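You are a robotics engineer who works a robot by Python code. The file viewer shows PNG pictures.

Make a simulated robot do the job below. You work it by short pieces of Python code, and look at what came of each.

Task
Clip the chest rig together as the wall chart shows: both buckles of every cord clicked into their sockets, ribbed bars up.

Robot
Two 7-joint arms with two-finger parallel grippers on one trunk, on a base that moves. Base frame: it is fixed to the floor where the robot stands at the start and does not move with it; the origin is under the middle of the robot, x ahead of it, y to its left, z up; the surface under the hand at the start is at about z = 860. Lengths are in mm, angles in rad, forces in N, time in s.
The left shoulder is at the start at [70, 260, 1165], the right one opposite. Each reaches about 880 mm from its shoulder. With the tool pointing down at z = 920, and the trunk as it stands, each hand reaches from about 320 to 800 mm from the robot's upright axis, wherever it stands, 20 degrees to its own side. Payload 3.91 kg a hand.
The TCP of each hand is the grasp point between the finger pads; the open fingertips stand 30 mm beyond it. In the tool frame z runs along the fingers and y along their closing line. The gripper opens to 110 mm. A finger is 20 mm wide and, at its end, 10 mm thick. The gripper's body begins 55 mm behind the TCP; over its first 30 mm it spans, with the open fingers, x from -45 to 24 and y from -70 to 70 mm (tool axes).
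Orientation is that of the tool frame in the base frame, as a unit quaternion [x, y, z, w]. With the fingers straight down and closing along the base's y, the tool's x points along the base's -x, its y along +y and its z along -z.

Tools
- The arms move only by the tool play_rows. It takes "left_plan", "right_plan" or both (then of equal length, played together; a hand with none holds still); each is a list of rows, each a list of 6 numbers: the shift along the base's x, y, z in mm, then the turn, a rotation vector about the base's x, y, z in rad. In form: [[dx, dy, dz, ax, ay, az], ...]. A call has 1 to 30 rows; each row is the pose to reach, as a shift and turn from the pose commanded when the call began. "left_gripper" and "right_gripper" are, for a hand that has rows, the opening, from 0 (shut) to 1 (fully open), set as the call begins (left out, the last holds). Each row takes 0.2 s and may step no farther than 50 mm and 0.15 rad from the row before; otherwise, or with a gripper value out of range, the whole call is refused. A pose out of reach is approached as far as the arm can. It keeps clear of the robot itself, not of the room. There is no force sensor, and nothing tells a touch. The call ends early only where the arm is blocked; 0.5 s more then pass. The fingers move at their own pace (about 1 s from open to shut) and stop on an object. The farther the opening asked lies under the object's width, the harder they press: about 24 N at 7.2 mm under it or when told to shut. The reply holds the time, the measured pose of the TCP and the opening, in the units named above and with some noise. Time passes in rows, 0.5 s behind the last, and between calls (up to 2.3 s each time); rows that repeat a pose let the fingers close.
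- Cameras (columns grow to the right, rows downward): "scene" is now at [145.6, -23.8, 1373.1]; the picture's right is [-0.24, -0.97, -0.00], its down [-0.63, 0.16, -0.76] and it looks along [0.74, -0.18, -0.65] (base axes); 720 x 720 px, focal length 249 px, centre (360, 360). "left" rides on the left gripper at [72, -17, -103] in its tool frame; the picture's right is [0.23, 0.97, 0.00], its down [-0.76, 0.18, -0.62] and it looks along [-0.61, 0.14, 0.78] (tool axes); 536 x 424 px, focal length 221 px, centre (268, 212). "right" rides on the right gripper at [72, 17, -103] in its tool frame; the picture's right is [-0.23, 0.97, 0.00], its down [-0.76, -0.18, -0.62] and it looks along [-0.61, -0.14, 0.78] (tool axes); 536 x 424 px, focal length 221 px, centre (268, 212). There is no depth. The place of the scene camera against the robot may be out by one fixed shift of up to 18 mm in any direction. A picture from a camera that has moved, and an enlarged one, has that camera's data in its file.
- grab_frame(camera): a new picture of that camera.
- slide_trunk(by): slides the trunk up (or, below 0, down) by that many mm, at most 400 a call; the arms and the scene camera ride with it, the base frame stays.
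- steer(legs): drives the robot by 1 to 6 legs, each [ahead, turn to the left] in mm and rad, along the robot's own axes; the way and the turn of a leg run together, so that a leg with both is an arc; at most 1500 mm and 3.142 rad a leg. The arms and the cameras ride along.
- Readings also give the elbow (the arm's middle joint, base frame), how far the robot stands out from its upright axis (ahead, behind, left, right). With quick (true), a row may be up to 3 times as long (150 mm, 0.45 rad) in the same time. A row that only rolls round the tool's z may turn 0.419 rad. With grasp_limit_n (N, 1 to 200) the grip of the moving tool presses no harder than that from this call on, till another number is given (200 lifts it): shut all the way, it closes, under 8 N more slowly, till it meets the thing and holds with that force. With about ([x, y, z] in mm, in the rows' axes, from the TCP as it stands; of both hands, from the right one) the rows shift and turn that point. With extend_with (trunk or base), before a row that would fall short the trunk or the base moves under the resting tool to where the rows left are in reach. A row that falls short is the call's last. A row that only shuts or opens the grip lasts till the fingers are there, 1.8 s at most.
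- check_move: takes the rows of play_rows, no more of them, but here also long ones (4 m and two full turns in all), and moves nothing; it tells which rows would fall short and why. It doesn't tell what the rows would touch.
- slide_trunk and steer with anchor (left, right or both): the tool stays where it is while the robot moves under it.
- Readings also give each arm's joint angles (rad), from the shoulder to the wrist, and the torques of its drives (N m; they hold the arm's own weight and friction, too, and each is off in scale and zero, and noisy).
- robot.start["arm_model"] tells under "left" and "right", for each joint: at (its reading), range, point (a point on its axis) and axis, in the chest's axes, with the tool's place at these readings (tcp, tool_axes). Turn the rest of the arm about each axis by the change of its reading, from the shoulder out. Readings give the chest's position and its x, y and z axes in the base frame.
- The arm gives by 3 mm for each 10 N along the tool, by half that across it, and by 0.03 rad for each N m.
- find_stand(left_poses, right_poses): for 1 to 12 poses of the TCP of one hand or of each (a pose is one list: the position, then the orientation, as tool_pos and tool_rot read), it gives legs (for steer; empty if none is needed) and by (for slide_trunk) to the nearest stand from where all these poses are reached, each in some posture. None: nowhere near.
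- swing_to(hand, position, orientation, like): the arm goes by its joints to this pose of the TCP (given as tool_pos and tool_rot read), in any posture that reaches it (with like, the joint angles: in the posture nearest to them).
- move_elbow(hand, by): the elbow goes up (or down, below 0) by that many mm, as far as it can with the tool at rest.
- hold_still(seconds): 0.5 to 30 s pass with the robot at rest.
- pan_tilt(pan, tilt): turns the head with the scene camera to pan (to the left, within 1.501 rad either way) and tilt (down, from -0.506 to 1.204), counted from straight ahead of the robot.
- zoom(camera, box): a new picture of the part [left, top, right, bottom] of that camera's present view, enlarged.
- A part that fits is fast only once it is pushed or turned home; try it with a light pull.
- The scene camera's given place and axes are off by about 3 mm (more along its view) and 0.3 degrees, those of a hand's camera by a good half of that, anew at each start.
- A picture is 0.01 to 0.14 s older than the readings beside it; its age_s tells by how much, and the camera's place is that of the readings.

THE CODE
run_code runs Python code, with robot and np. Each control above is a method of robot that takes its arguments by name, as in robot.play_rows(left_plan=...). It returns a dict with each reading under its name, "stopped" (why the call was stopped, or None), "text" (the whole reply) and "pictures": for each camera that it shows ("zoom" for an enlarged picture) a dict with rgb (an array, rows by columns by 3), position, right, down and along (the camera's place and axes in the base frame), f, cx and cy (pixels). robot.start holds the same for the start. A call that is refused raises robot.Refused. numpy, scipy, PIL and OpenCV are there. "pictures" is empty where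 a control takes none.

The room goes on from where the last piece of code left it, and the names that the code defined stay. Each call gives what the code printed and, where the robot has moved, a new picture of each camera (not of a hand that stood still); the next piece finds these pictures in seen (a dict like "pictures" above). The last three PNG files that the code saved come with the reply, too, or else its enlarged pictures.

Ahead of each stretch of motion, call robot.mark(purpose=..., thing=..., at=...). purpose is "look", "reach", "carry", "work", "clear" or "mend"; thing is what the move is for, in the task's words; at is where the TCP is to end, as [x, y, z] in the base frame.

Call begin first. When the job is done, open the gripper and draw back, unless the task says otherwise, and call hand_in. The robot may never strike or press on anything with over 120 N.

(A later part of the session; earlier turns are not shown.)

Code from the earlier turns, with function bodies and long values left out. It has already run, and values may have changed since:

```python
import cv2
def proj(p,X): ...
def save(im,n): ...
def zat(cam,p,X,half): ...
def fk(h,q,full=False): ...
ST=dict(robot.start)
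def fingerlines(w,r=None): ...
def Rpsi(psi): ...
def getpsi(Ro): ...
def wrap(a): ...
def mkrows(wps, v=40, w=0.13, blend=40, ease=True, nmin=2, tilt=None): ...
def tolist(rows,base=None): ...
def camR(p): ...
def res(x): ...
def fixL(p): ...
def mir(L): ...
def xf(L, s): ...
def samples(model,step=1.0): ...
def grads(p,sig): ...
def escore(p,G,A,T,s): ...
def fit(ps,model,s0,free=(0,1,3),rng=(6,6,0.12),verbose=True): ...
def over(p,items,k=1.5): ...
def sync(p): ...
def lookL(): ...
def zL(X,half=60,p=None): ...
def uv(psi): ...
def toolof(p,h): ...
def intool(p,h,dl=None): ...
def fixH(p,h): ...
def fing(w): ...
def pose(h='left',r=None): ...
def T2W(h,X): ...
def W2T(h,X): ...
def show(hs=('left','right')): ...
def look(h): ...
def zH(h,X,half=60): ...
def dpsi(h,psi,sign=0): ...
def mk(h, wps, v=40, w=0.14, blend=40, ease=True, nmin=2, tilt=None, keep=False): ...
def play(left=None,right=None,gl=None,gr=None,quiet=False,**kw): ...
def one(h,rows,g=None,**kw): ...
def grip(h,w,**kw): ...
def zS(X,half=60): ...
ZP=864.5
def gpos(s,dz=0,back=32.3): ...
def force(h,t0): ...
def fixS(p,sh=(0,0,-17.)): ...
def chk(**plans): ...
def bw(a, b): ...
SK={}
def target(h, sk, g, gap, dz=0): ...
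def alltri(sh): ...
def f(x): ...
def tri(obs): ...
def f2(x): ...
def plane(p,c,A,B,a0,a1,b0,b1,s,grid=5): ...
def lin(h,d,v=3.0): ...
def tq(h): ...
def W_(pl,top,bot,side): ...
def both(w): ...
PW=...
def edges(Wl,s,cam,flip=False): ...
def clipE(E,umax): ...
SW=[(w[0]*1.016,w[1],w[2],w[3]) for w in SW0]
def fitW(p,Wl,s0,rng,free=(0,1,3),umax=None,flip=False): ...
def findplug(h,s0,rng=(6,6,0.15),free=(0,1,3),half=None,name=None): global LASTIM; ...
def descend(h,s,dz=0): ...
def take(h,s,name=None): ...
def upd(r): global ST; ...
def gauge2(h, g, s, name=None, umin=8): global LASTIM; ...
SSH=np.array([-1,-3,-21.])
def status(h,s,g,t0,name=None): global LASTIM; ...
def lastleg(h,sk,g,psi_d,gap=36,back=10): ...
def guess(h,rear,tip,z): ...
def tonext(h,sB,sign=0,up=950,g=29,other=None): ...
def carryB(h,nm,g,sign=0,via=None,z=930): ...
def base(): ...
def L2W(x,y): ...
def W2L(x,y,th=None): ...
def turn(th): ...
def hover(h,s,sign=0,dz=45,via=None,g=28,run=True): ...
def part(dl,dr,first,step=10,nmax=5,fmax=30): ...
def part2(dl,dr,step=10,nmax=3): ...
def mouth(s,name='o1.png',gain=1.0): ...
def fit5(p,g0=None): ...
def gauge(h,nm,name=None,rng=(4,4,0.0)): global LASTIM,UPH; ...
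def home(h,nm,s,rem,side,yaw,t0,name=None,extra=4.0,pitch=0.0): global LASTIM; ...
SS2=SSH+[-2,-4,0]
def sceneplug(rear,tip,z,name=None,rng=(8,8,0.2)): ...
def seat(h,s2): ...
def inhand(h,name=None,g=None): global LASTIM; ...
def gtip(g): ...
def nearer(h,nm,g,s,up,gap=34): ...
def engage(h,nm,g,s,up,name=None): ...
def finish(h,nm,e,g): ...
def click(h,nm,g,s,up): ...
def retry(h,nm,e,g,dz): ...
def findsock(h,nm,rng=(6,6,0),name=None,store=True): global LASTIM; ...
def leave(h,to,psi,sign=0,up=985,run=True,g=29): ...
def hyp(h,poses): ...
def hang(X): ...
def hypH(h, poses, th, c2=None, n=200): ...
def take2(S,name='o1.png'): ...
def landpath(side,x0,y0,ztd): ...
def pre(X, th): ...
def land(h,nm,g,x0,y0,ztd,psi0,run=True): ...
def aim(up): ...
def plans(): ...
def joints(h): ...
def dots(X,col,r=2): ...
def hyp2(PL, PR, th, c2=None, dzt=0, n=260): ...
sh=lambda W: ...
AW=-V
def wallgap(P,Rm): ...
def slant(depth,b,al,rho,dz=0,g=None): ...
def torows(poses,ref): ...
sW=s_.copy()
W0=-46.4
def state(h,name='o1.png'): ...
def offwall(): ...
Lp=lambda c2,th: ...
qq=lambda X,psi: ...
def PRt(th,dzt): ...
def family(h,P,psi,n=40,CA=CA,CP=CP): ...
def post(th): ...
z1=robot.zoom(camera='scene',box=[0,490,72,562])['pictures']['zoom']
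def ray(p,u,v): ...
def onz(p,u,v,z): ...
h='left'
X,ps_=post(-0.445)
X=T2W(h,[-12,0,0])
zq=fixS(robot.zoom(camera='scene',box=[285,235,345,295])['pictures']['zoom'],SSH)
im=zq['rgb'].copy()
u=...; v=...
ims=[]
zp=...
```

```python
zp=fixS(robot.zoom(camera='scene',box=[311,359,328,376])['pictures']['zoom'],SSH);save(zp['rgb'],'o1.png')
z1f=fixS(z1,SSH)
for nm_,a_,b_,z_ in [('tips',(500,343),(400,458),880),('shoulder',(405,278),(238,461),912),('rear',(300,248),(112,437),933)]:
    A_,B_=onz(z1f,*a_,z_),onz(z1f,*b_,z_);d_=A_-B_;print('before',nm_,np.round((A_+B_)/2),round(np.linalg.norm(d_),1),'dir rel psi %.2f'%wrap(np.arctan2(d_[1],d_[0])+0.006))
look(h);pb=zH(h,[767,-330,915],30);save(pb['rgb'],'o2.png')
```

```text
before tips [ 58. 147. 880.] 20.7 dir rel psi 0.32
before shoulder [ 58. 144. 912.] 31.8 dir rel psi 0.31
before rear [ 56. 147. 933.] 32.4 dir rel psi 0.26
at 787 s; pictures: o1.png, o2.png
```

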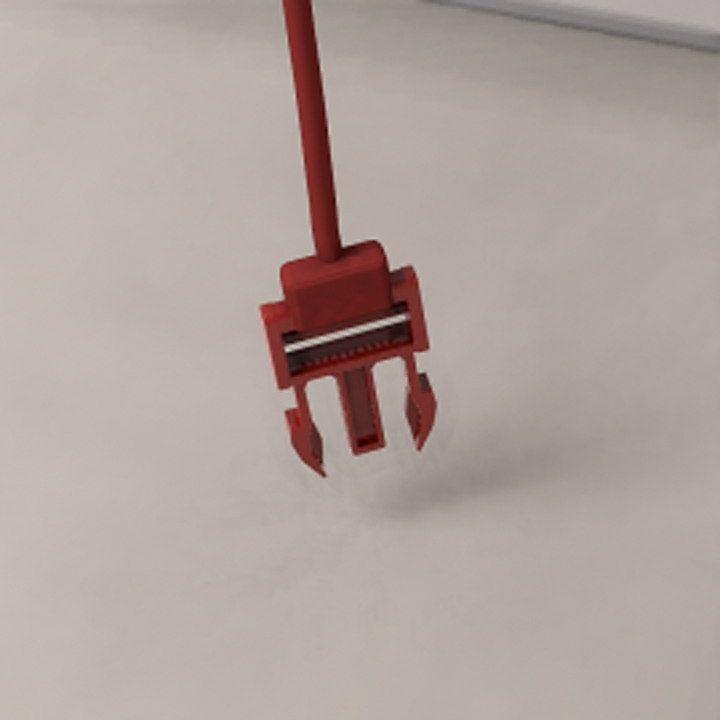

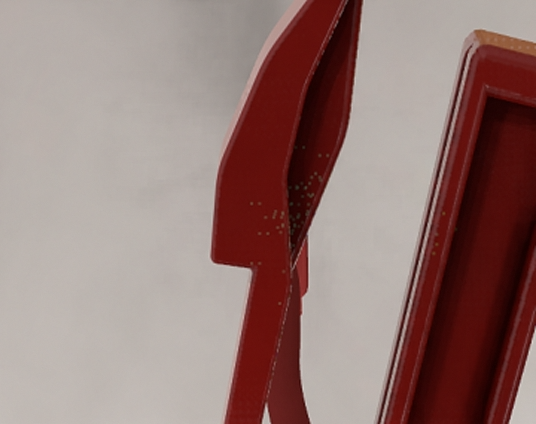

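```python
ps_=getpsi(pose(h)[1])
for nm_,a_,b_,z_ in [('tips',(420,449),(325,476),880),('shoulder',(428,348),(279,388),912),('rear',(413,272),(261,311),933)]:
    A_,B_=onz(zp,*a_,z_),onz(zp,*b_,z_);d_=A_-B_;print('now',nm_,np.round((A_+B_)/2),round(np.linalg.norm(d_),1),'dir rel psi %.2f'%wrap(np.arctan2(d_[1],d_[0])-ps_))
Sx=fixS(robot.grab_frame(camera='scene')['pictures']['scene'],SSH)
ims=[]
for X in ([800,-700,893],[706,-760,893],[833,-990,893]):
    ims.append(cv2.resize(zat('scene',Sx,X,14)['rgb'],(480,480)))
save(np.hstack(ims),'o1.png')
save(cv2.resize(z1['rgb'][220:520,80:520],None,fx=2,fy=2,interpolation=cv2.INTER_CUBIC),'o2.png')
```

```text
now tips [ 765. -332.  880.] 21.2 dir rel psi 0.29
now shoulder [ 762. -332.  912.] 32.2 dir rel psi 0.28
now rear [ 763. -331.  933.] 32.2 dir rel psi 0.27
at 787 s; pictures: o1.png, o2.png
```

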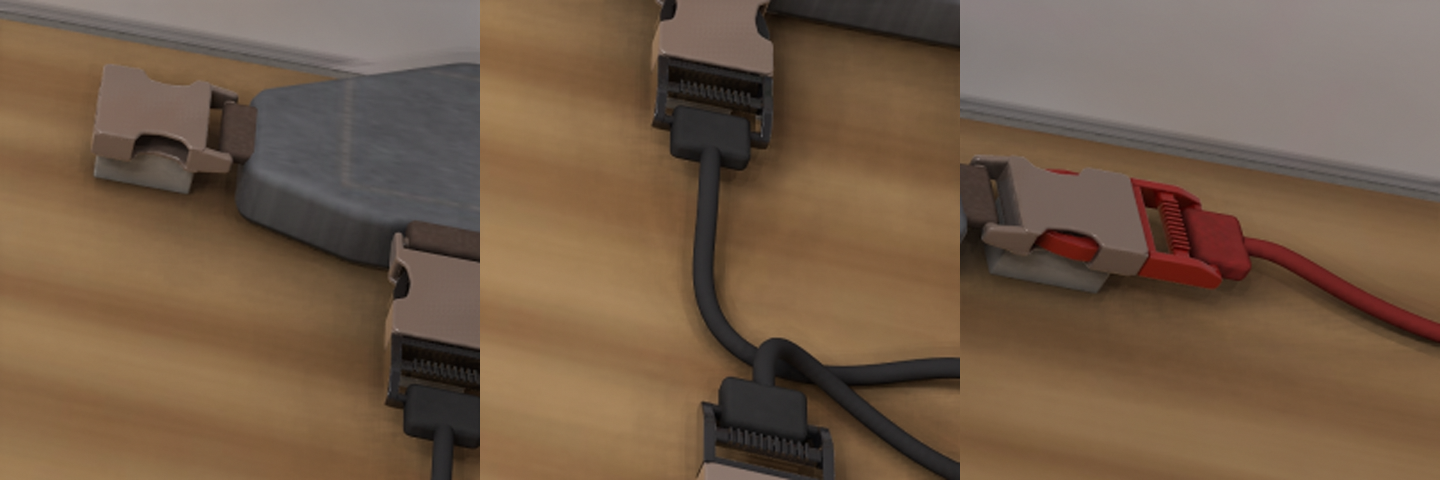

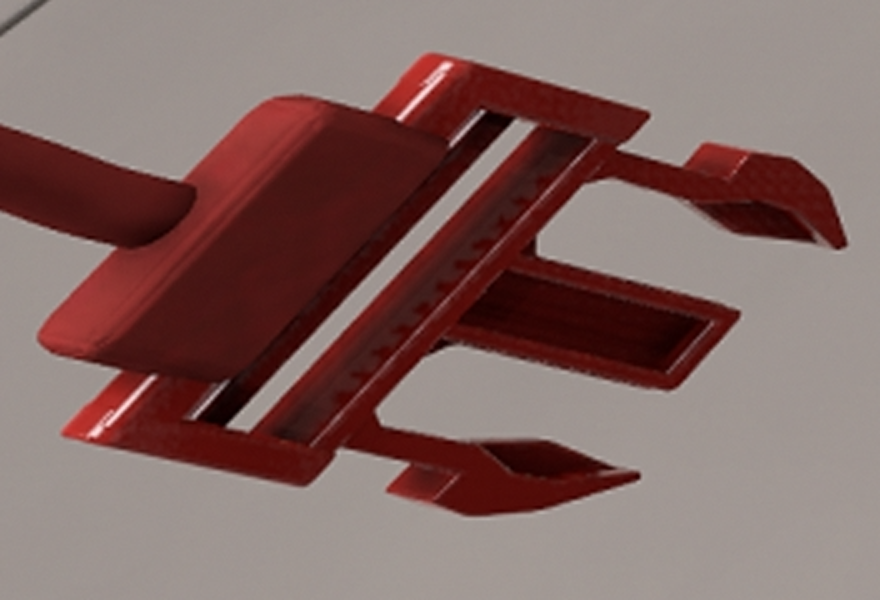

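```python
look(h);d0=dpsi(h,-0.28)
robot.mark(purpose='carry',thing='left red cord to the yoke left side socket, laying its free buckle ribs up',at=[803,-515,1045])
for P1 in ([766,-332,1247],[768,-338,1247],[770,-344,1247]):
    rows1=mk(h,[[*P1,d0]],v=6,w=0.1)
    wp=[[P1[0],P1[1]-3,1229,d0,4],[P1[0]+2,P1[1]-50,1210,d0,14],[781,P1[1]-112,1145,d0-0.15,22],[803,-515,1045,d0-0.75,26]]
    rows=mk(h,[[*P1,d0,6]]+wp,v=26,w=0.11,blend=[3,5,20,30])
    if chk(left=rows):break
print(P1,len(rows));print(np.round([[*r_[0],r_[1].as_rotvec()[2]] for r_ in rows],2))
```

```text
28 every row is in reach
[766, -332, 1247] 28
[[  -0.15    0.41   -0.37    0.03]
 [  -0.49    1.35   -1.22    0.11]
 [  -0.98    2.7    -2.44    0.22]
 [  -1.47    4.05   -3.65    0.32]
 [  -1.96    5.4    -4.87    0.43]
 [  -2.45    6.75   -6.09    0.54]
 [  -2.94    8.1    -7.31    0.65]
 [  -3.43    9.45   -8.52    0.76]
 [  -3.92   10.8    -9.74    0.87]
 [  -4.37   11.93  -11.54    0.97]
 [  -4.39   11.3   -15.62    0.97]
 [  -4.39   10.66  -19.5     0.97]
 [  -4.39   10.01  -23.38    0.97]
 [  -4.3     7.12  -29.17    0.97]
 [  -3.79   -5.12  -34.64    0.97]
 [  -3.24  -17.87  -39.8     0.97]
 [  -2.4   -31.61  -46.36    0.96]
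 [  -0.48  -46.65  -57.36    0.95]
 [   2.56  -61.53  -72.66    0.91]
 [   5.66  -76.31  -88.16    0.88]
 [   8.89  -91.27 -104.19    0.83]
 [  12.7  -106.4  -122.32    0.76]
 [  16.74 -119.7  -140.77    0.65]
 [  20.71 -132.5  -158.8     0.54]
 [  24.68 -145.3  -176.83    0.44]
 [  28.64 -158.11 -194.87    0.33]
 [  31.42 -167.07 -207.49    0.25]
 [  32.61 -170.91 -212.9     0.22]]
at 787 s; pictures: scene
```

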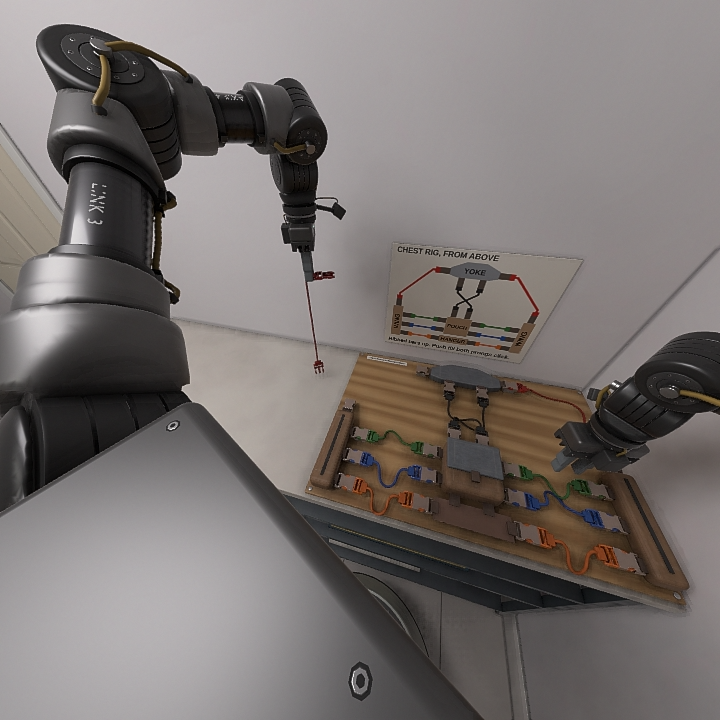

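```python
one(h,mk(h,[[*P1,d0]],v=6,w=0.11));look(h)
zp=fixS(robot.zoom(camera='scene',box=[308,357,332,381])['pictures']['zoom'],SSH);im=zp['rgb'].copy()
X=T2W(h,[-12,0,0])
for z in (860,870,900,930):
    u,v=proj(zp,[X[0],X[1],z]).astype(int);cv2.circle(im,(u,v),3,(0,255,255),-1);cv2.putText(im,str(z),(u+90,v),0,.5,(0,255,255),1)
save(im,'o1.png')
```

```text
t 789.4
L [ 766. -333. 1247.] psi -0.281 tilt [-0.002  0.   ] w 21.4 q [ 2.46  0.87 -2.52  1.4  -1.48  0.55 -1.09] tq [ 19.5 -11.    4.3  -5.4  -0.3  -0.4  -0.2] elb [ 545. -229. 1502.]
at 789 s; pictures: scene, left, o1.png
```

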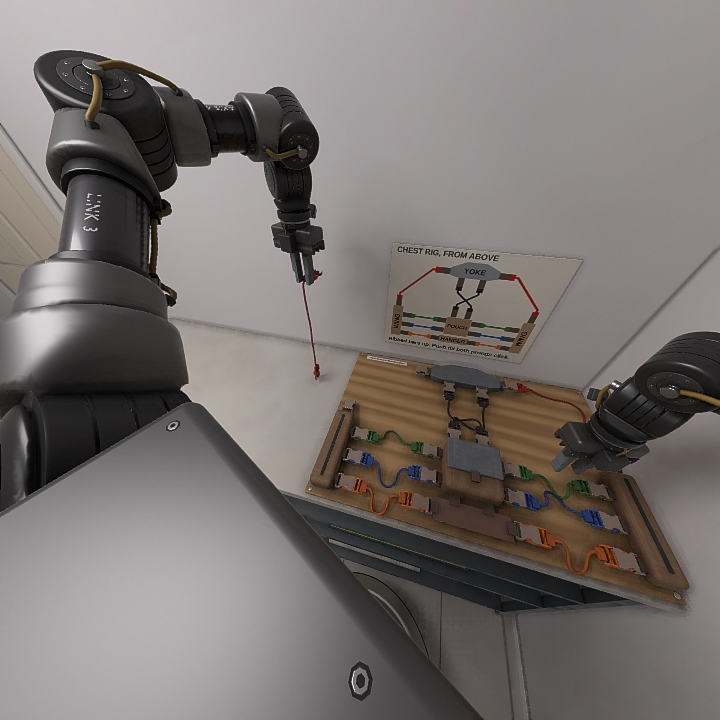

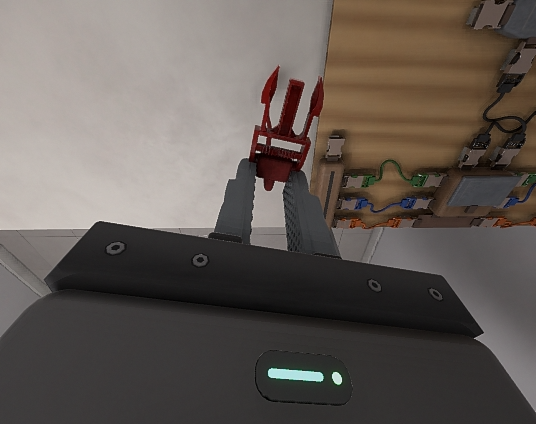

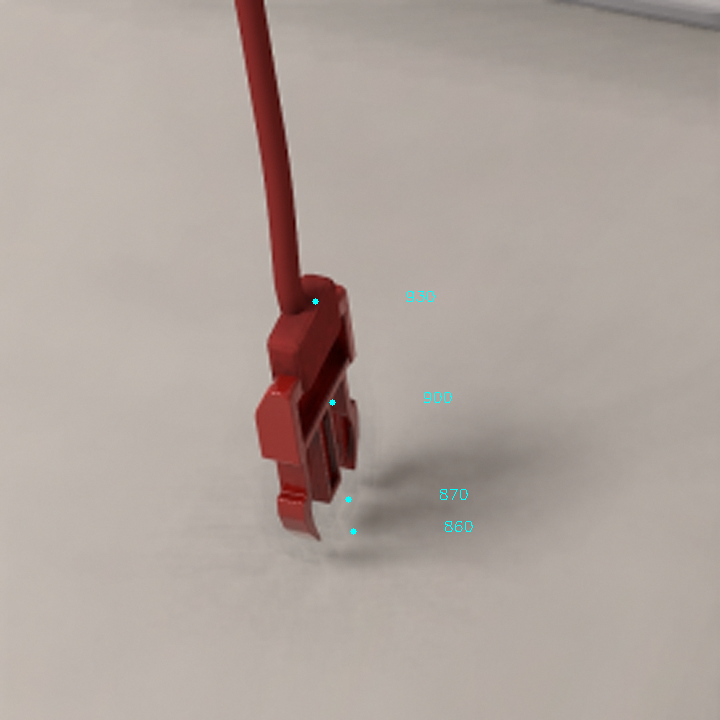

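```python
wp=[[766,-336,1229,0,4],[768,-382,1210,0,14],[781,-444,1145,-0.15,22],[803,-515,1045,-0.75,26]]
rows=mk(h,wp,v=26,w=0.11,blend=[5,20,30]);assert chk(left=rows)
one(h,rows);look(h)
zp=fixS(robot.zoom(camera='scene',box=[295,335,385,425])['pictures']['zoom'],SSH);save(zp['rgb'],'o1.png')
```

```text
19 every row is in reach
t 793.7
L [ 801.8 -516.7 1044.7] psi -1.031 tilt [0.004 0.002] w 21.4 q [ 1.83  0.61 -2.22  1.25 -1.15  0.35 -1.48] tq [26.4 -1.1  3.4 -4.7 -0.4 -0.4 -0.1] elb [ 627. -364. 1385.]
at 794 s; pictures: scene, left, o1.png
```

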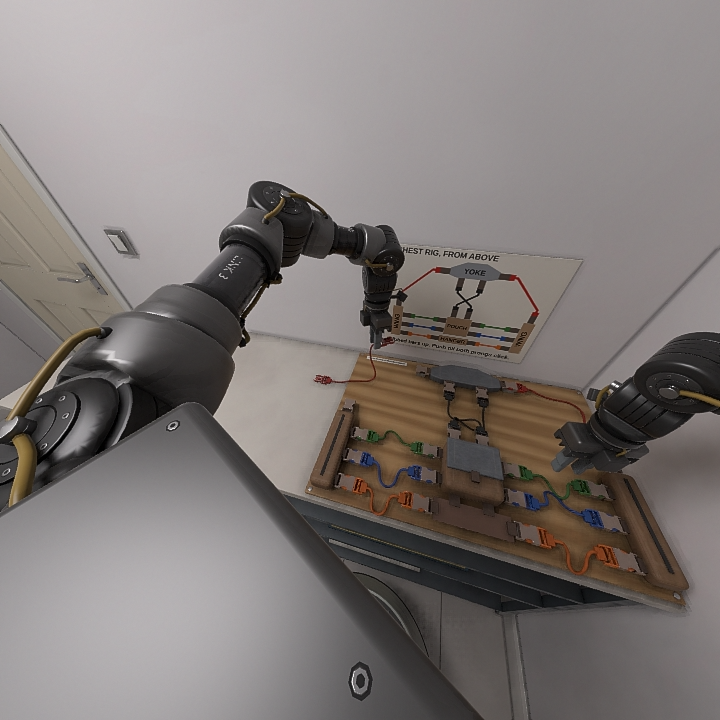

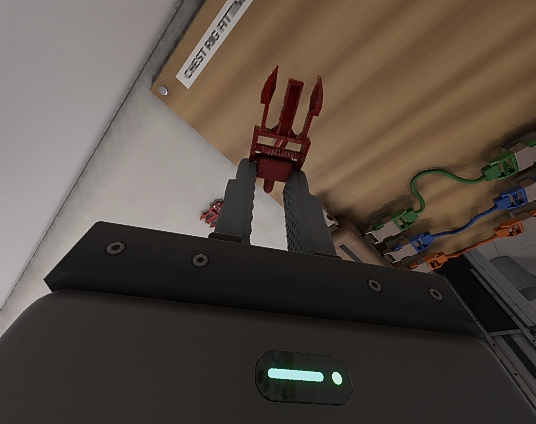

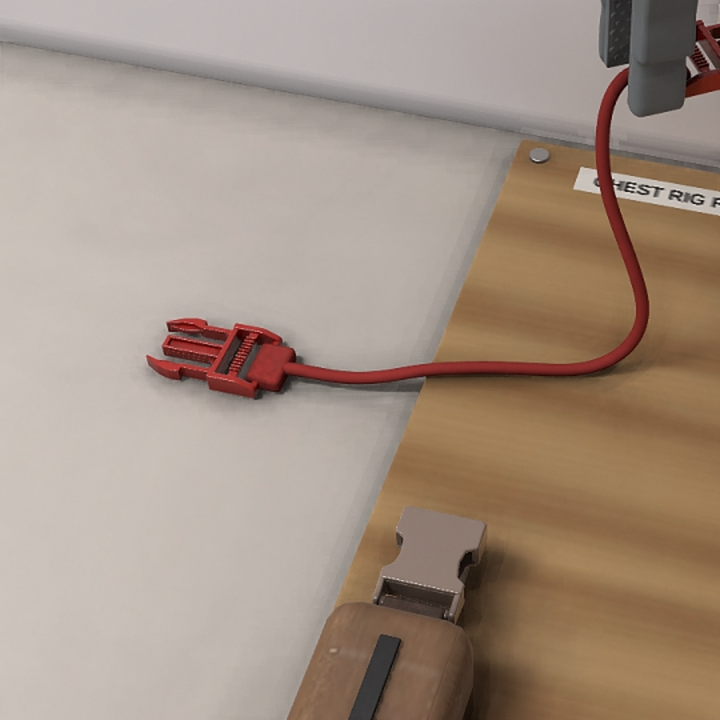

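```python
gL=inhand(h,'o1.png')
sk=SK['YSL'];d=dpsi(h,sk[3]+gL[3]);LL=lastleg(h,sk,gtip(gL),d);Pend=target(h,sk,gtip(gL),-5)[0]
rows=mk(h,[[835,-565,965,d*0.8]]+LL+[[*Pend,d,6]],v=24,blend=[25,8,4,1]);print(LL,Pend);chk(left=rows)
for th in(-0.52,-0.55):
    X,ps_=post(th);hyp2([[*X,ps_],[835,-575,965,-1.5],[853,-590,917,-1.612],[854,-637,916,-1.612],[800,-450,990,0.3],[760,-375,940,1.6],[760,-375,889,1.6],[770,-425,935,2.5],[746,-469,919,3.10],[696,-467,919,3.12]],[[*(L2W(0,0)+np.array([570*np.cos(th)+125*np.sin(th),570*np.sin(th)-125*np.cos(th)])),1020,th+0.57]],th,None,0,160)
```

```text
left in hand [32.057 -0.368 24.411 -0.017 -0.028] score 1.35
[[np.float64(851.3826558804315), np.float64(-580.0142826435721), np.float64(933.0550914387314), np.float64(-0.5995799404015454), 12], [np.float64(851.3826558804315), np.float64(-580.0142826435721), np.float64(917.0550914387314), np.float64(-0.5995799404015454), 7], [np.float64(850.9707357272086), np.float64(-590.0057951310471), np.float64(917.0550914387314), np.float64(-0.5995799404015454), 4]] [ 849.282 -630.971  917.055]
21 left hand would fall short: row 17, 18, 19, 20, 21 (row 17: joint 3 at its end (1 is at the shoulder); short by 5.0 mm and 0.0 rad; another posture of the arm reaches the last pose; with extend_with the robot looks for a place from which the rows are in reach)
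th -0.52 [  74.3 -590.2] left hand would fall short: row 6 (row 6: joint 3 at its end (1 is at the shoulder); short by 11.0 mm and 0.0 rad; another posture of the arm reaches the last p
th -0.55 [  74.3 -590.2] every row is in reach
at 794 s; pictures: scene, o1.png
```

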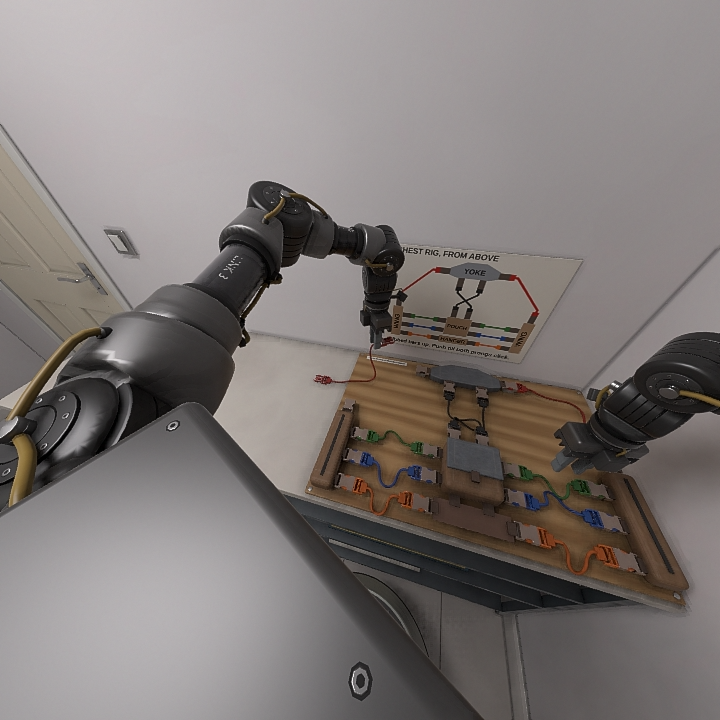

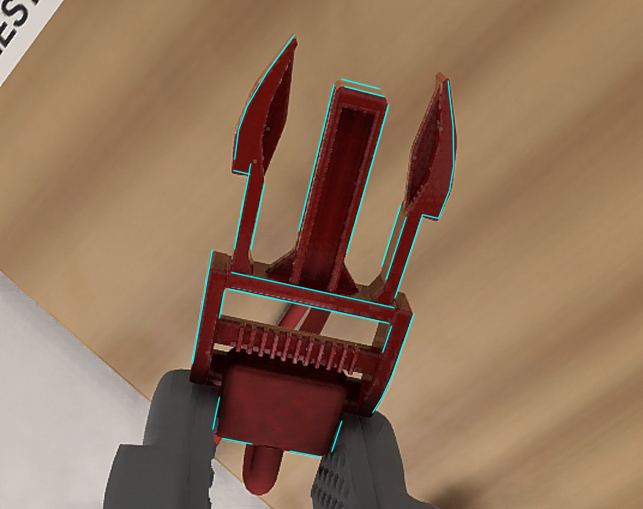

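```python
print(sW,AW,W0)
q=np.array(ST['right_joint angles']);p,Ro,Pp,A=fk('right',q,True)
c2,t0=base()
for th in(t0,-0.53,-0.56,-0.59):
    M=np.array([[np.cos(th),-np.sin(th),0],[np.sin(th),np.cos(th),0],[0,0,1]]);W=Pp@M.T+np.array(ST['chest position'])
    print('%.2f'%th,np.round((W-sW[:3])@AW-W0),np.round(W[3]),np.round(M@A[3],2))
print(ST['stands out'])
Sx=fixS(robot.grab_frame(camera='scene')['pictures']['scene'],SSH)
print('floor/wall line',onz(Sx,517,620,0),onz(Sx,522,715,0))
```

```text
[  638.712 -1152.008   893.5       3.1  ] [ 0.042  0.999 -0.   ] -46.4
-0.48 [385. 319. 251. 114. 237. 227. 227.] [  324. -1071.  1363.] [0.14 0.38 0.91]
-0.53 [386. 322. 249. 101. 215. 204. 204.] [  300. -1083.  1363.] [0.16 0.37 0.91]
-0.56 [387. 324. 249.  94. 202. 191. 191.] [  285. -1090.  1363.] [0.17 0.37 0.91]
-0.59 [388. 326. 248.  87. 189. 178. 178.] [  270. -1096.  1363.] [0.19 0.36 0.91]
[707.0, 284.0, 540.0, 389.0]
floor/wall line [  373.922 -1230.867     0.   ] [  130.017 -1194.474     0.   ]
at 794 s; pictures: none, as the robot has not moved
```

```python
robot.mark(purpose='carry',thing='left red buckle to the yoke left side socket',at=list(target(h,sk,gtip(gL),36)[0]))
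r=upd(robot.steer(legs=[[0,float(-0.56-base()[1])]],anchor='right'));print(r['stopped'],base());look('right');look(h);show()
d=dpsi(h,sk[3]+gL[3]);LL=lastleg(h,sk,gtip(gL),d);LL=[[a[0],a[1],a[2]+0.8,*a[3:]] for a in LL];p0=pose(h)[0]
wp=[[836,(p0[1]-578)/2,968,d*0.8]]+LL
assert chk(left=mk(h,wp+[[*Pend,d,6]],v=22,blend=[25,8,4,1]))
one(h,mk(h,wp,v=22,blend=[25,8,4]))
nm='YSL';g_,s_,tip=gauge(h,nm,'o1.png');u2=gauge2(h,g_,s_,'o2.png')
```

```text
None (array([  74.3, -590.7]), np.float64(-0.5620124522577247))
L [ 803.7 -575.8 1045.6] psi -1.115 tilt [ 0.    -0.001] w 21.4 q [ 1.83  0.61 -2.22  1.25 -1.16  0.35 -1.48] tq [26.6 -1.7  3.8 -5.  -0.3 -0.4 -0.1] elb [ 646. -409. 1387.]
R [ 519.8 -966.6 1019.3] psi 0.086 tilt [ 0. -0.] w 29.2 q [ 1.71  0.09 -2.    1.33 -1.2   0.23 -0.97] tq [23.7  0.6  6.7 -1.1  0.  -0.1  0. ] elb [  309. -1056.  1360.]
21 every row is in reach
t 799.0
L [ 852.  -590.1  916.4] psi -1.630 tilt [0.    0.003] w 21.4 q [ 1.46  0.38 -2.25  0.59 -1.03  0.51 -2.25] tq [29.4  2.4  1.1 -5.6 -0.4 -0.4 -0.1] elb [ 634. -499. 1261.]
YSL: g [31.82  -0.372 25.011 -0.022 -0.016] (1.00) | socket [ 848.3 -656.9] (0.56, yaw -0.002) z by size 893.5 | tip along -6.1 side 0.8 UP -1.3 yaw 0.004 | tcp z 916.8/916.4
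   scene: socket score 0.89 shift [-0.3 -3.3], prongs up -1.5 (score 0.69, median 0.40)
at 799 s; pictures: scene, left, o1.png, o2.png
```

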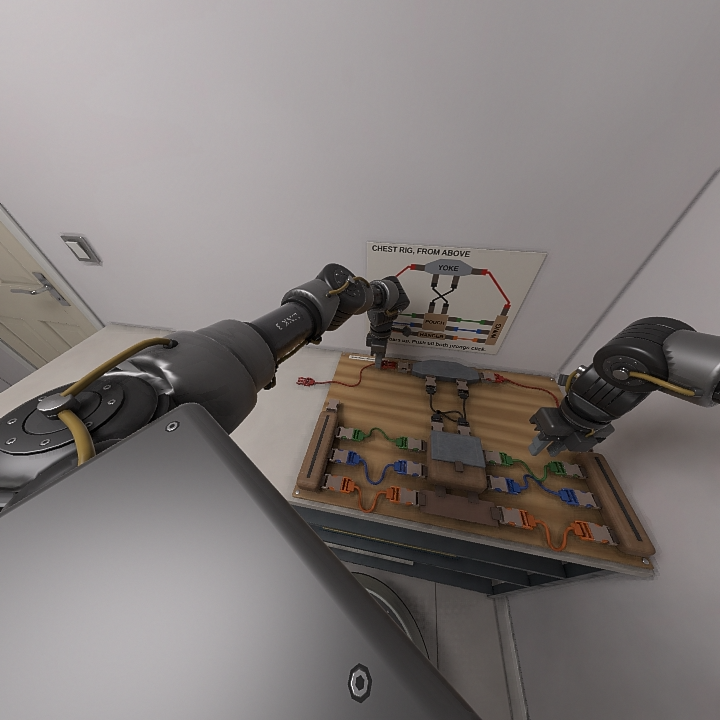

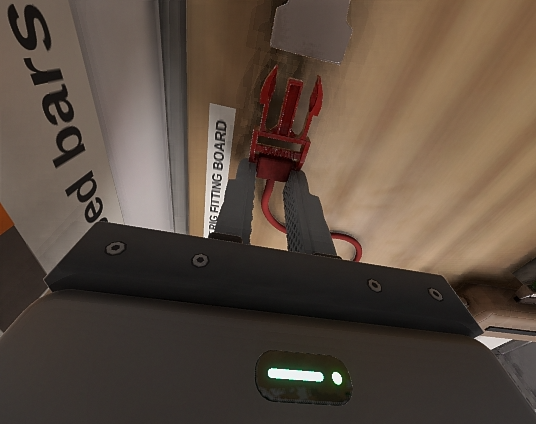

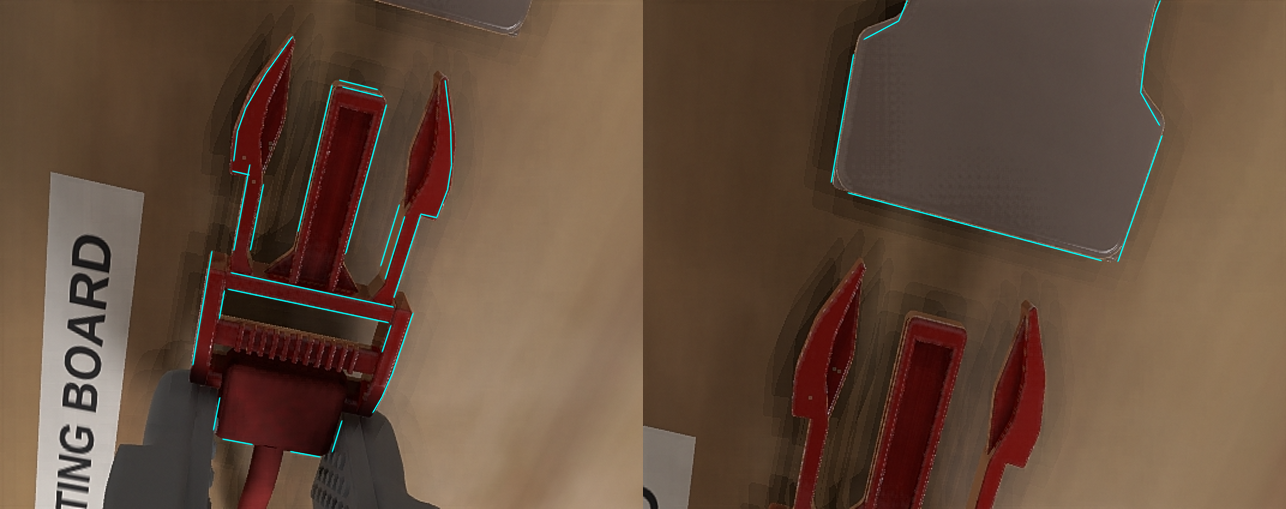

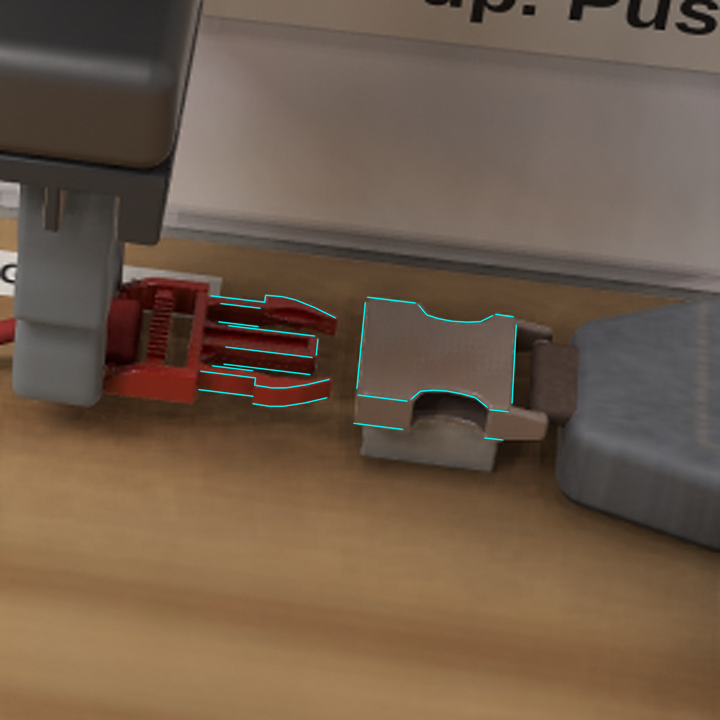

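```python
e=click(h,nm,g_,s_,-1.8)
```

```text
left to go 26.8 side -0.5 yaw 0.002 force along 0.0 up 0.2 tcp z 917.5/918.6
   YSL: press 7.0 N, pull -3.9 N, came back 0.2 mm; tcp z 920.2
at 803 s; pictures: scene, left, o1.png
```

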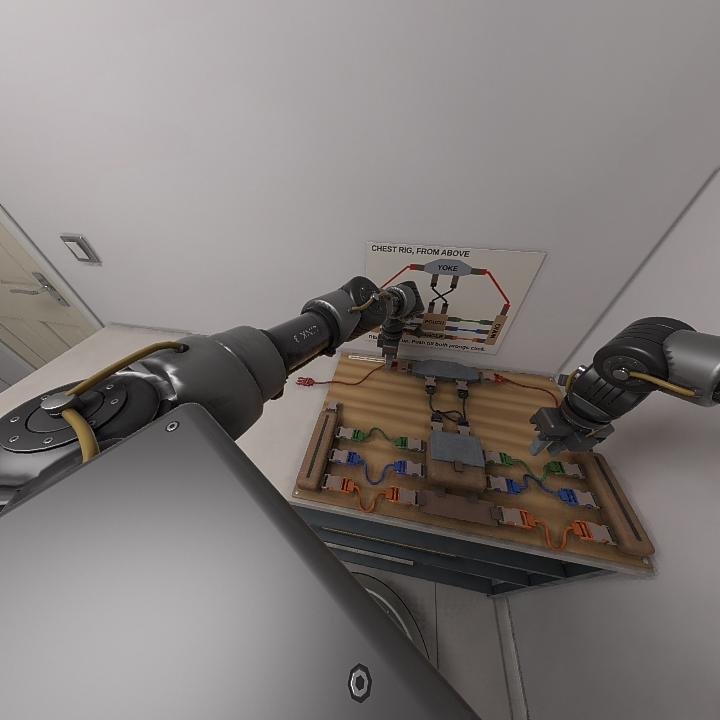

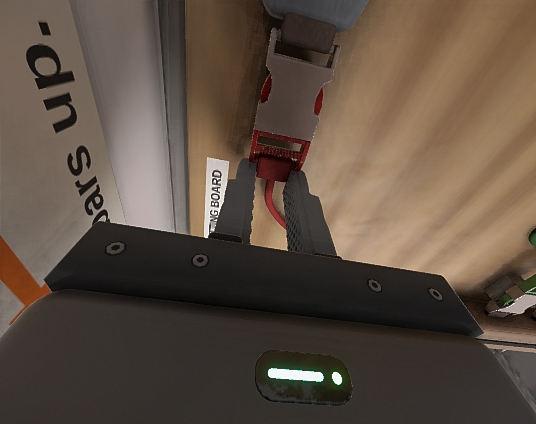

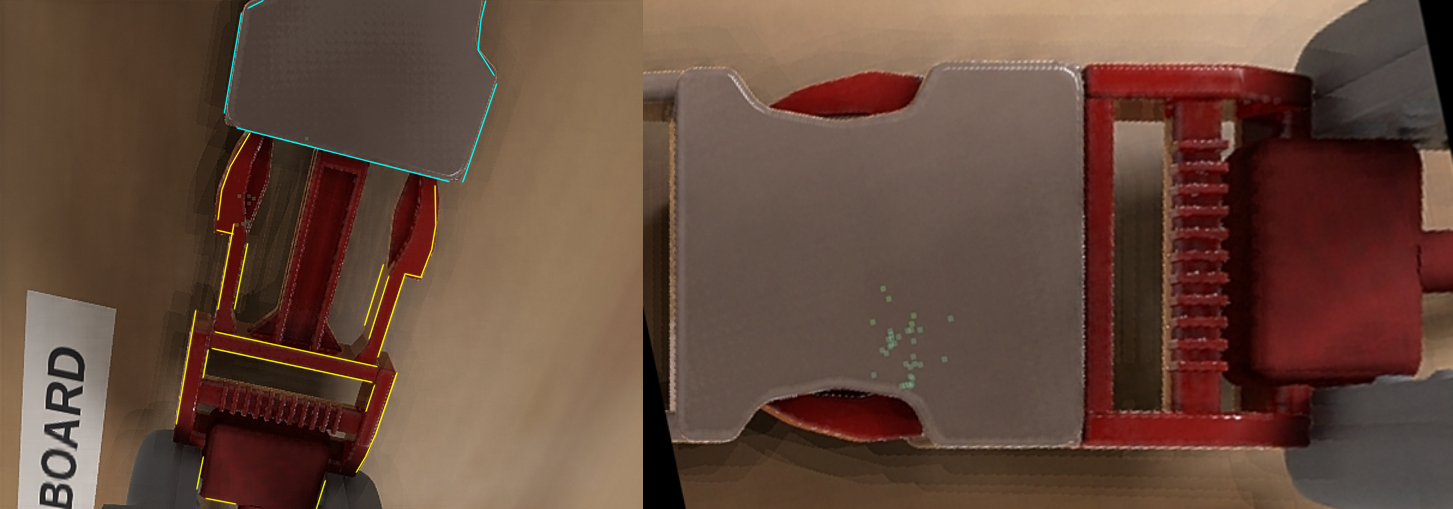

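```python
Sx=fixS(robot.grab_frame(camera='scene')['pictures']['scene'],SSH)
zb=fixS(zat('scene',Sx,[752,-352,ZP],22),SSH)
zw=fixS(zat('scene',Sx,SK['WTL'][:3]+[-17,0,0],22),SSH)
sw,Es,ss=fitW(zw,SW,SK['WTL'],(8,8,0),(0,1));off=SK['WTL'][:3]-sw[:3];print('scene offset',off,ss)
sb,Eb,sc=fitW(zb,PW,np.array([754,-352,ZP,1.62]),(14,14,0.3),(0,1,3));print(sb[:4],sc)
save(np.hstack([over(zb,[(Eb,sb)],1),over(zw,[(Es,sw)],1)]),'o1.png')
```

```text
scene offset [-1.017 -1.685  0.   ] 0.7420244141241328
[ 756.204 -342.581  864.5      1.535] 0.8523481357742417
at 803 s; pictures: o1.png
```

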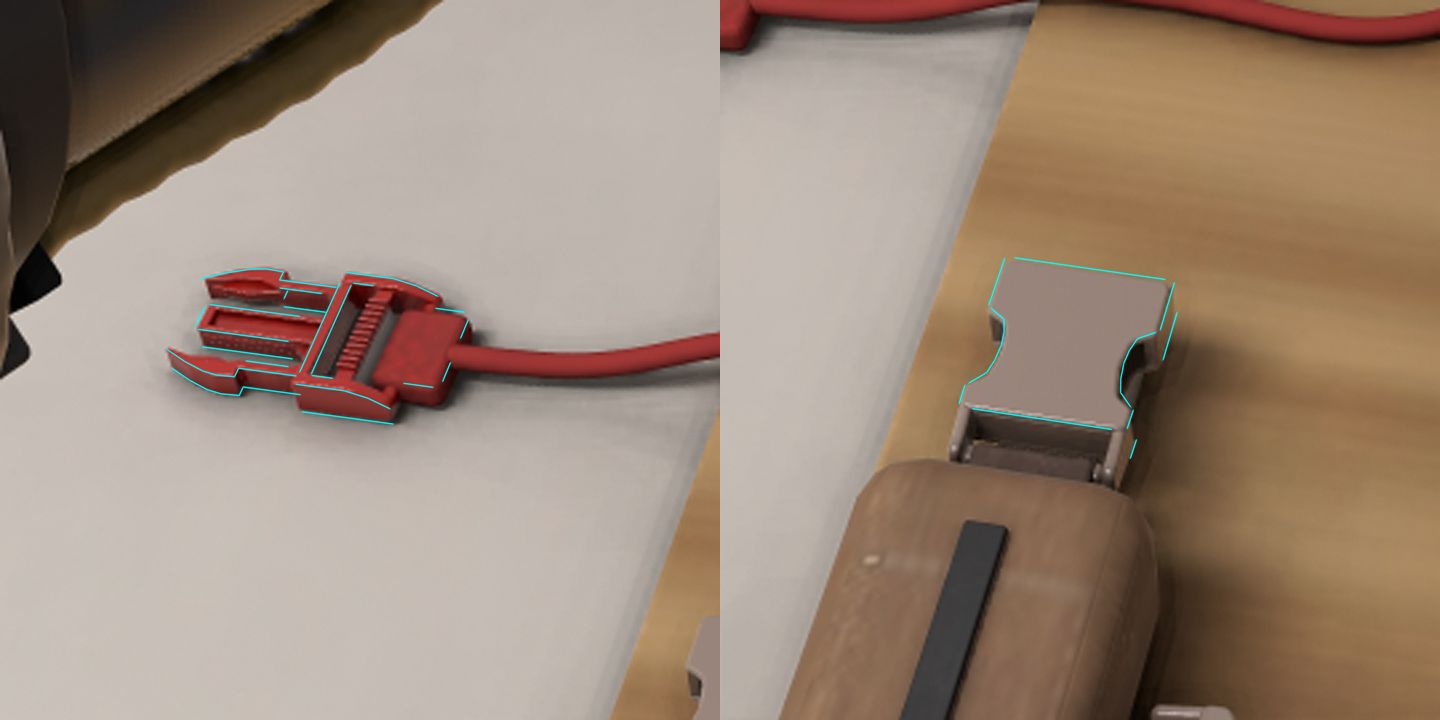

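```python
sB=sb[:4].copy();sB[:2]+=off[:2]
robot.mark(purpose='clear',thing='red buckle clicked into the left yoke side socket',at=[835,-615,958])
grip(h,29,quiet=True);look(h)
p0,R0=pose(h);G=gpos(sB,45,35);d=dpsi(h,sB[3],1);b=p0-3*R0[:,0]
rows=mk(h,[[b[0]-2,b[1],956,0,16],[792,-575,960,0.5],[762,-430,955,d*0.75],[*G,d]],v=24,w=0.145,blend=[14,20,25])
pts=np.array([[x,y,z] for x in(-22.4,22.4) for y in(-55.5,55.5) for z in(-55,-105)]+[[97,y,-100] for y in(5,-42)]+[[-45,y,-60] for y in(-18,18)])
gaps=[]
for dp,Rz in rows:
    W=p0+dp+pts@(Rz.as_matrix()@R0).T;gaps.append((928+0.041*(W[:,1]+658)-W[:,0]).min())
print(np.round(gaps));assert min(gaps)>10 and chk(left=rows)
robot.mark(purpose='reach',thing='second buckle of the left red cord',at=list(G))
one(h,rows);look(h)
s=findplug(h,sB,name='o1.png')
```

```text
[ 22.  23.  26.  40.  48.  54.  54.  49.  46.  45.  46.  50.  55.  63.  66.  71.  78.  87.  97. 109. 119. 120. 122. 126. 129. 130.]
26 every row is in reach
t 809.1
L [ 752.8 -378.9  936.2] psi 1.534 tilt [ 0.006 -0.003] w 29.1 q [ 1.33  1.15 -1.65  1.48 -1.26 -0.07  0.85] tq [18.8  5.5  5.6 -1.9 -0.2 -0.4 -0.1] elb [ 599. -219. 1276.]
buckle [ 757.534 -345.765  864.5      1.5  ] score 0.95 | free: z 865.1 pitch -0.05 roll -0.02 score 0.97
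at 809 s; pictures: scene, left, o1.png
```

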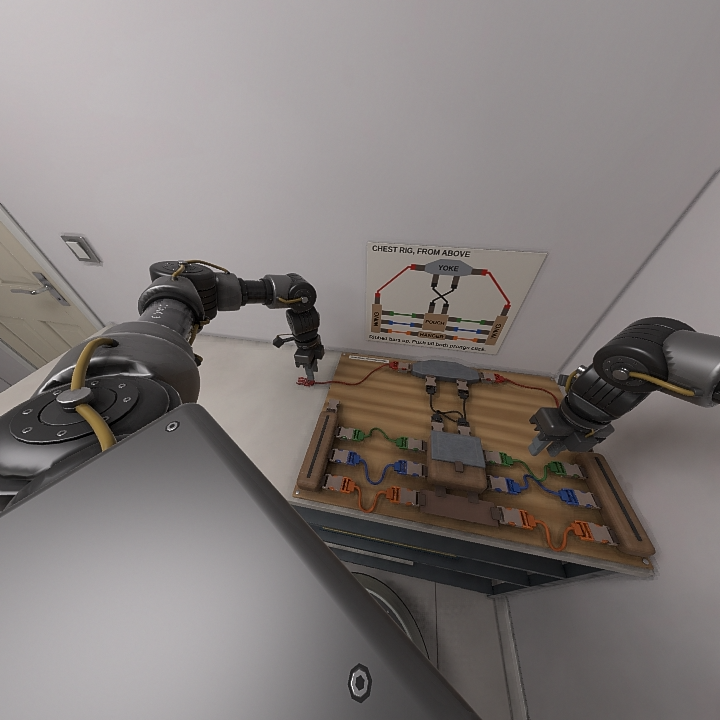

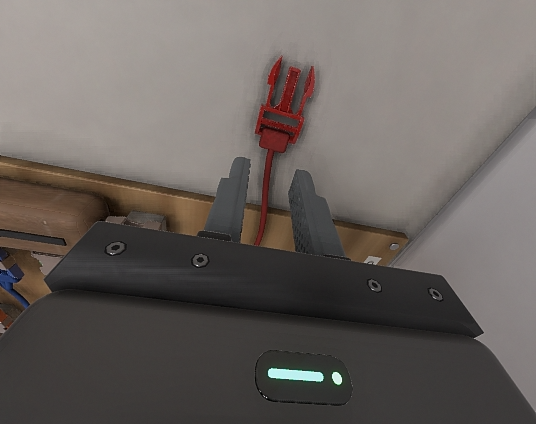

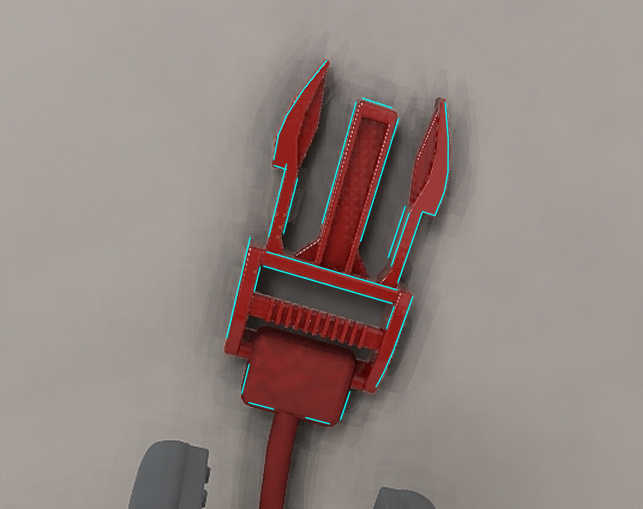

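```python
sB=s.copy()
robot.mark(purpose='reach',thing='second buckle of the left red cord',at=list(gpos(sB)))
g=take(h,sB,'o1.png');nm='WTL'
sk=SK[nm];d=dpsi(h,sk[3]+g[3],1);LL=lastleg(h,sk,gtip(g),d,back=8);Pend=target(h,sk,gtip(g),-5)[0];p0=pose(h)[0]
chk(left=mk(h,[[p0[0],p0[1],924,0.05*d,12],[760,-425,933,d*0.6],[LL[1][0],LL[1][1],LL[1][2]+9,d,14]]+LL[1:]+[[*Pend,d,6]],v=22,blend=[12,20,8,4,1]))
```

```text
at bottom, buckle in tool [35.209 -1.275 26.144] dpsi 0.003 z 890.8 score 1.00
gripped w 21.2
left in hand [32.619 -0.073 26.863 -0.004  0.037] score 1.04
grip z 27.25
25 every row is in reach
at 812 s; pictures: scene, left, o1.png
```

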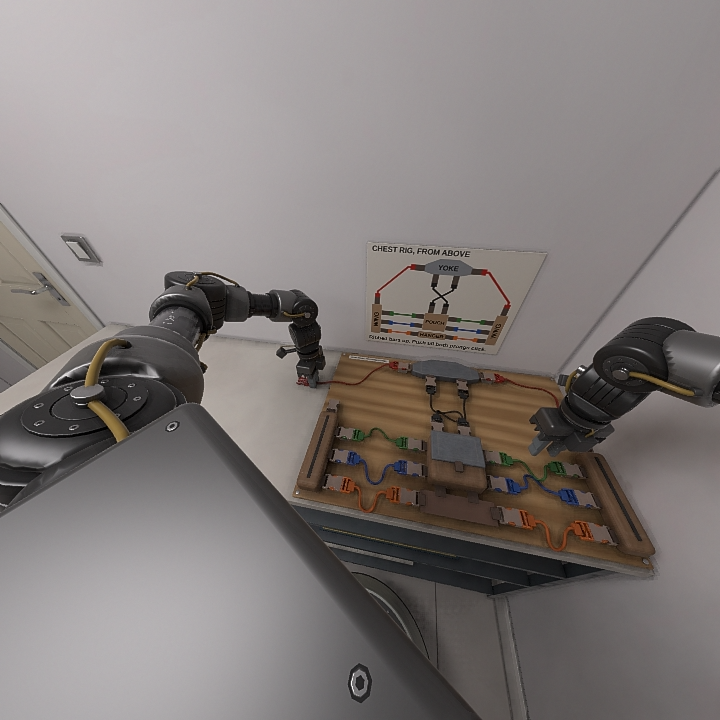

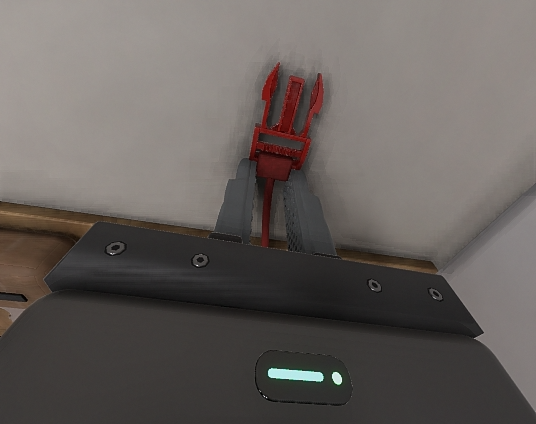

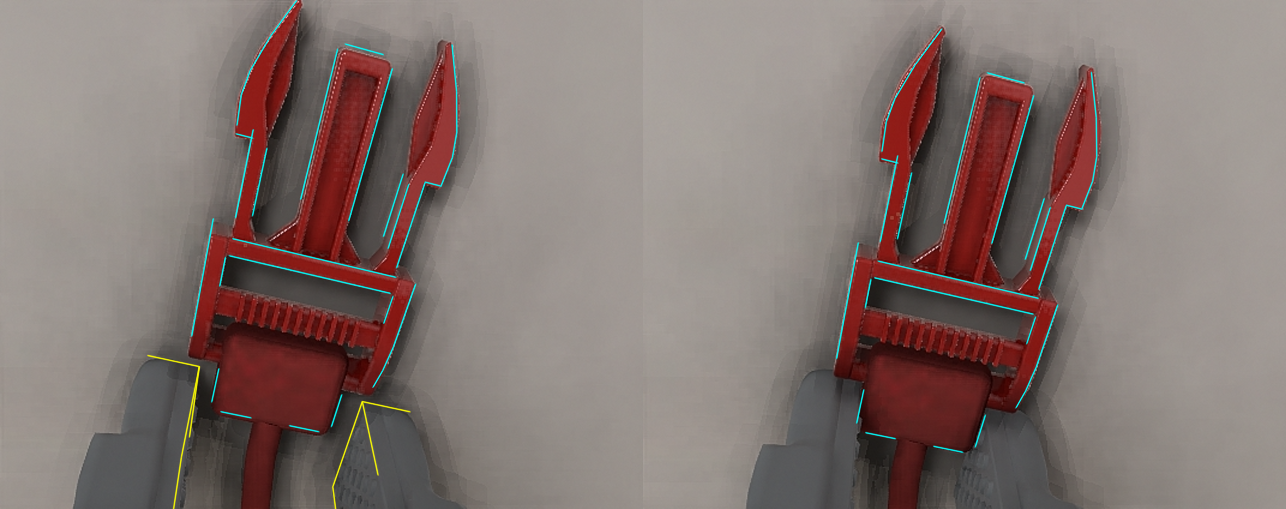

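```python
carryB(h,nm,gtip(g),1,via=[760,-425])
g_,s_,tip=gauge(h,nm,'o1.png');u2=gauge2(h,g_,s_,'o2.png')
```

```text
18 every row is in reach
t 815.8
L [ 736.2 -470.2  919.4] psi 3.094 tilt [0.    0.004] w 21.2 q [ 1.31  0.98 -1.62  1.52 -1.29 -0.13  2.62] tq [20.6  5.   5.4 -1.2 -0.3 -0.4 -0.2] elb [ 622. -278. 1256.]
WTL: g [32.983  0.054 25.677  0.012  0.032] (0.99) | socket [ 668.1 -467.4] (0.63, yaw 0.003) z by size 894.3 | tip along -3.7 side -2.4 UP 0.4 yaw -0.019 | tcp z 921.2/919.4
   scene: socket score 0.80 shift [-1.1 -2.2], prongs up -1.9 (score 0.71, median 0.49)
at 816 s; pictures: scene, left, o1.png, o2.png
```

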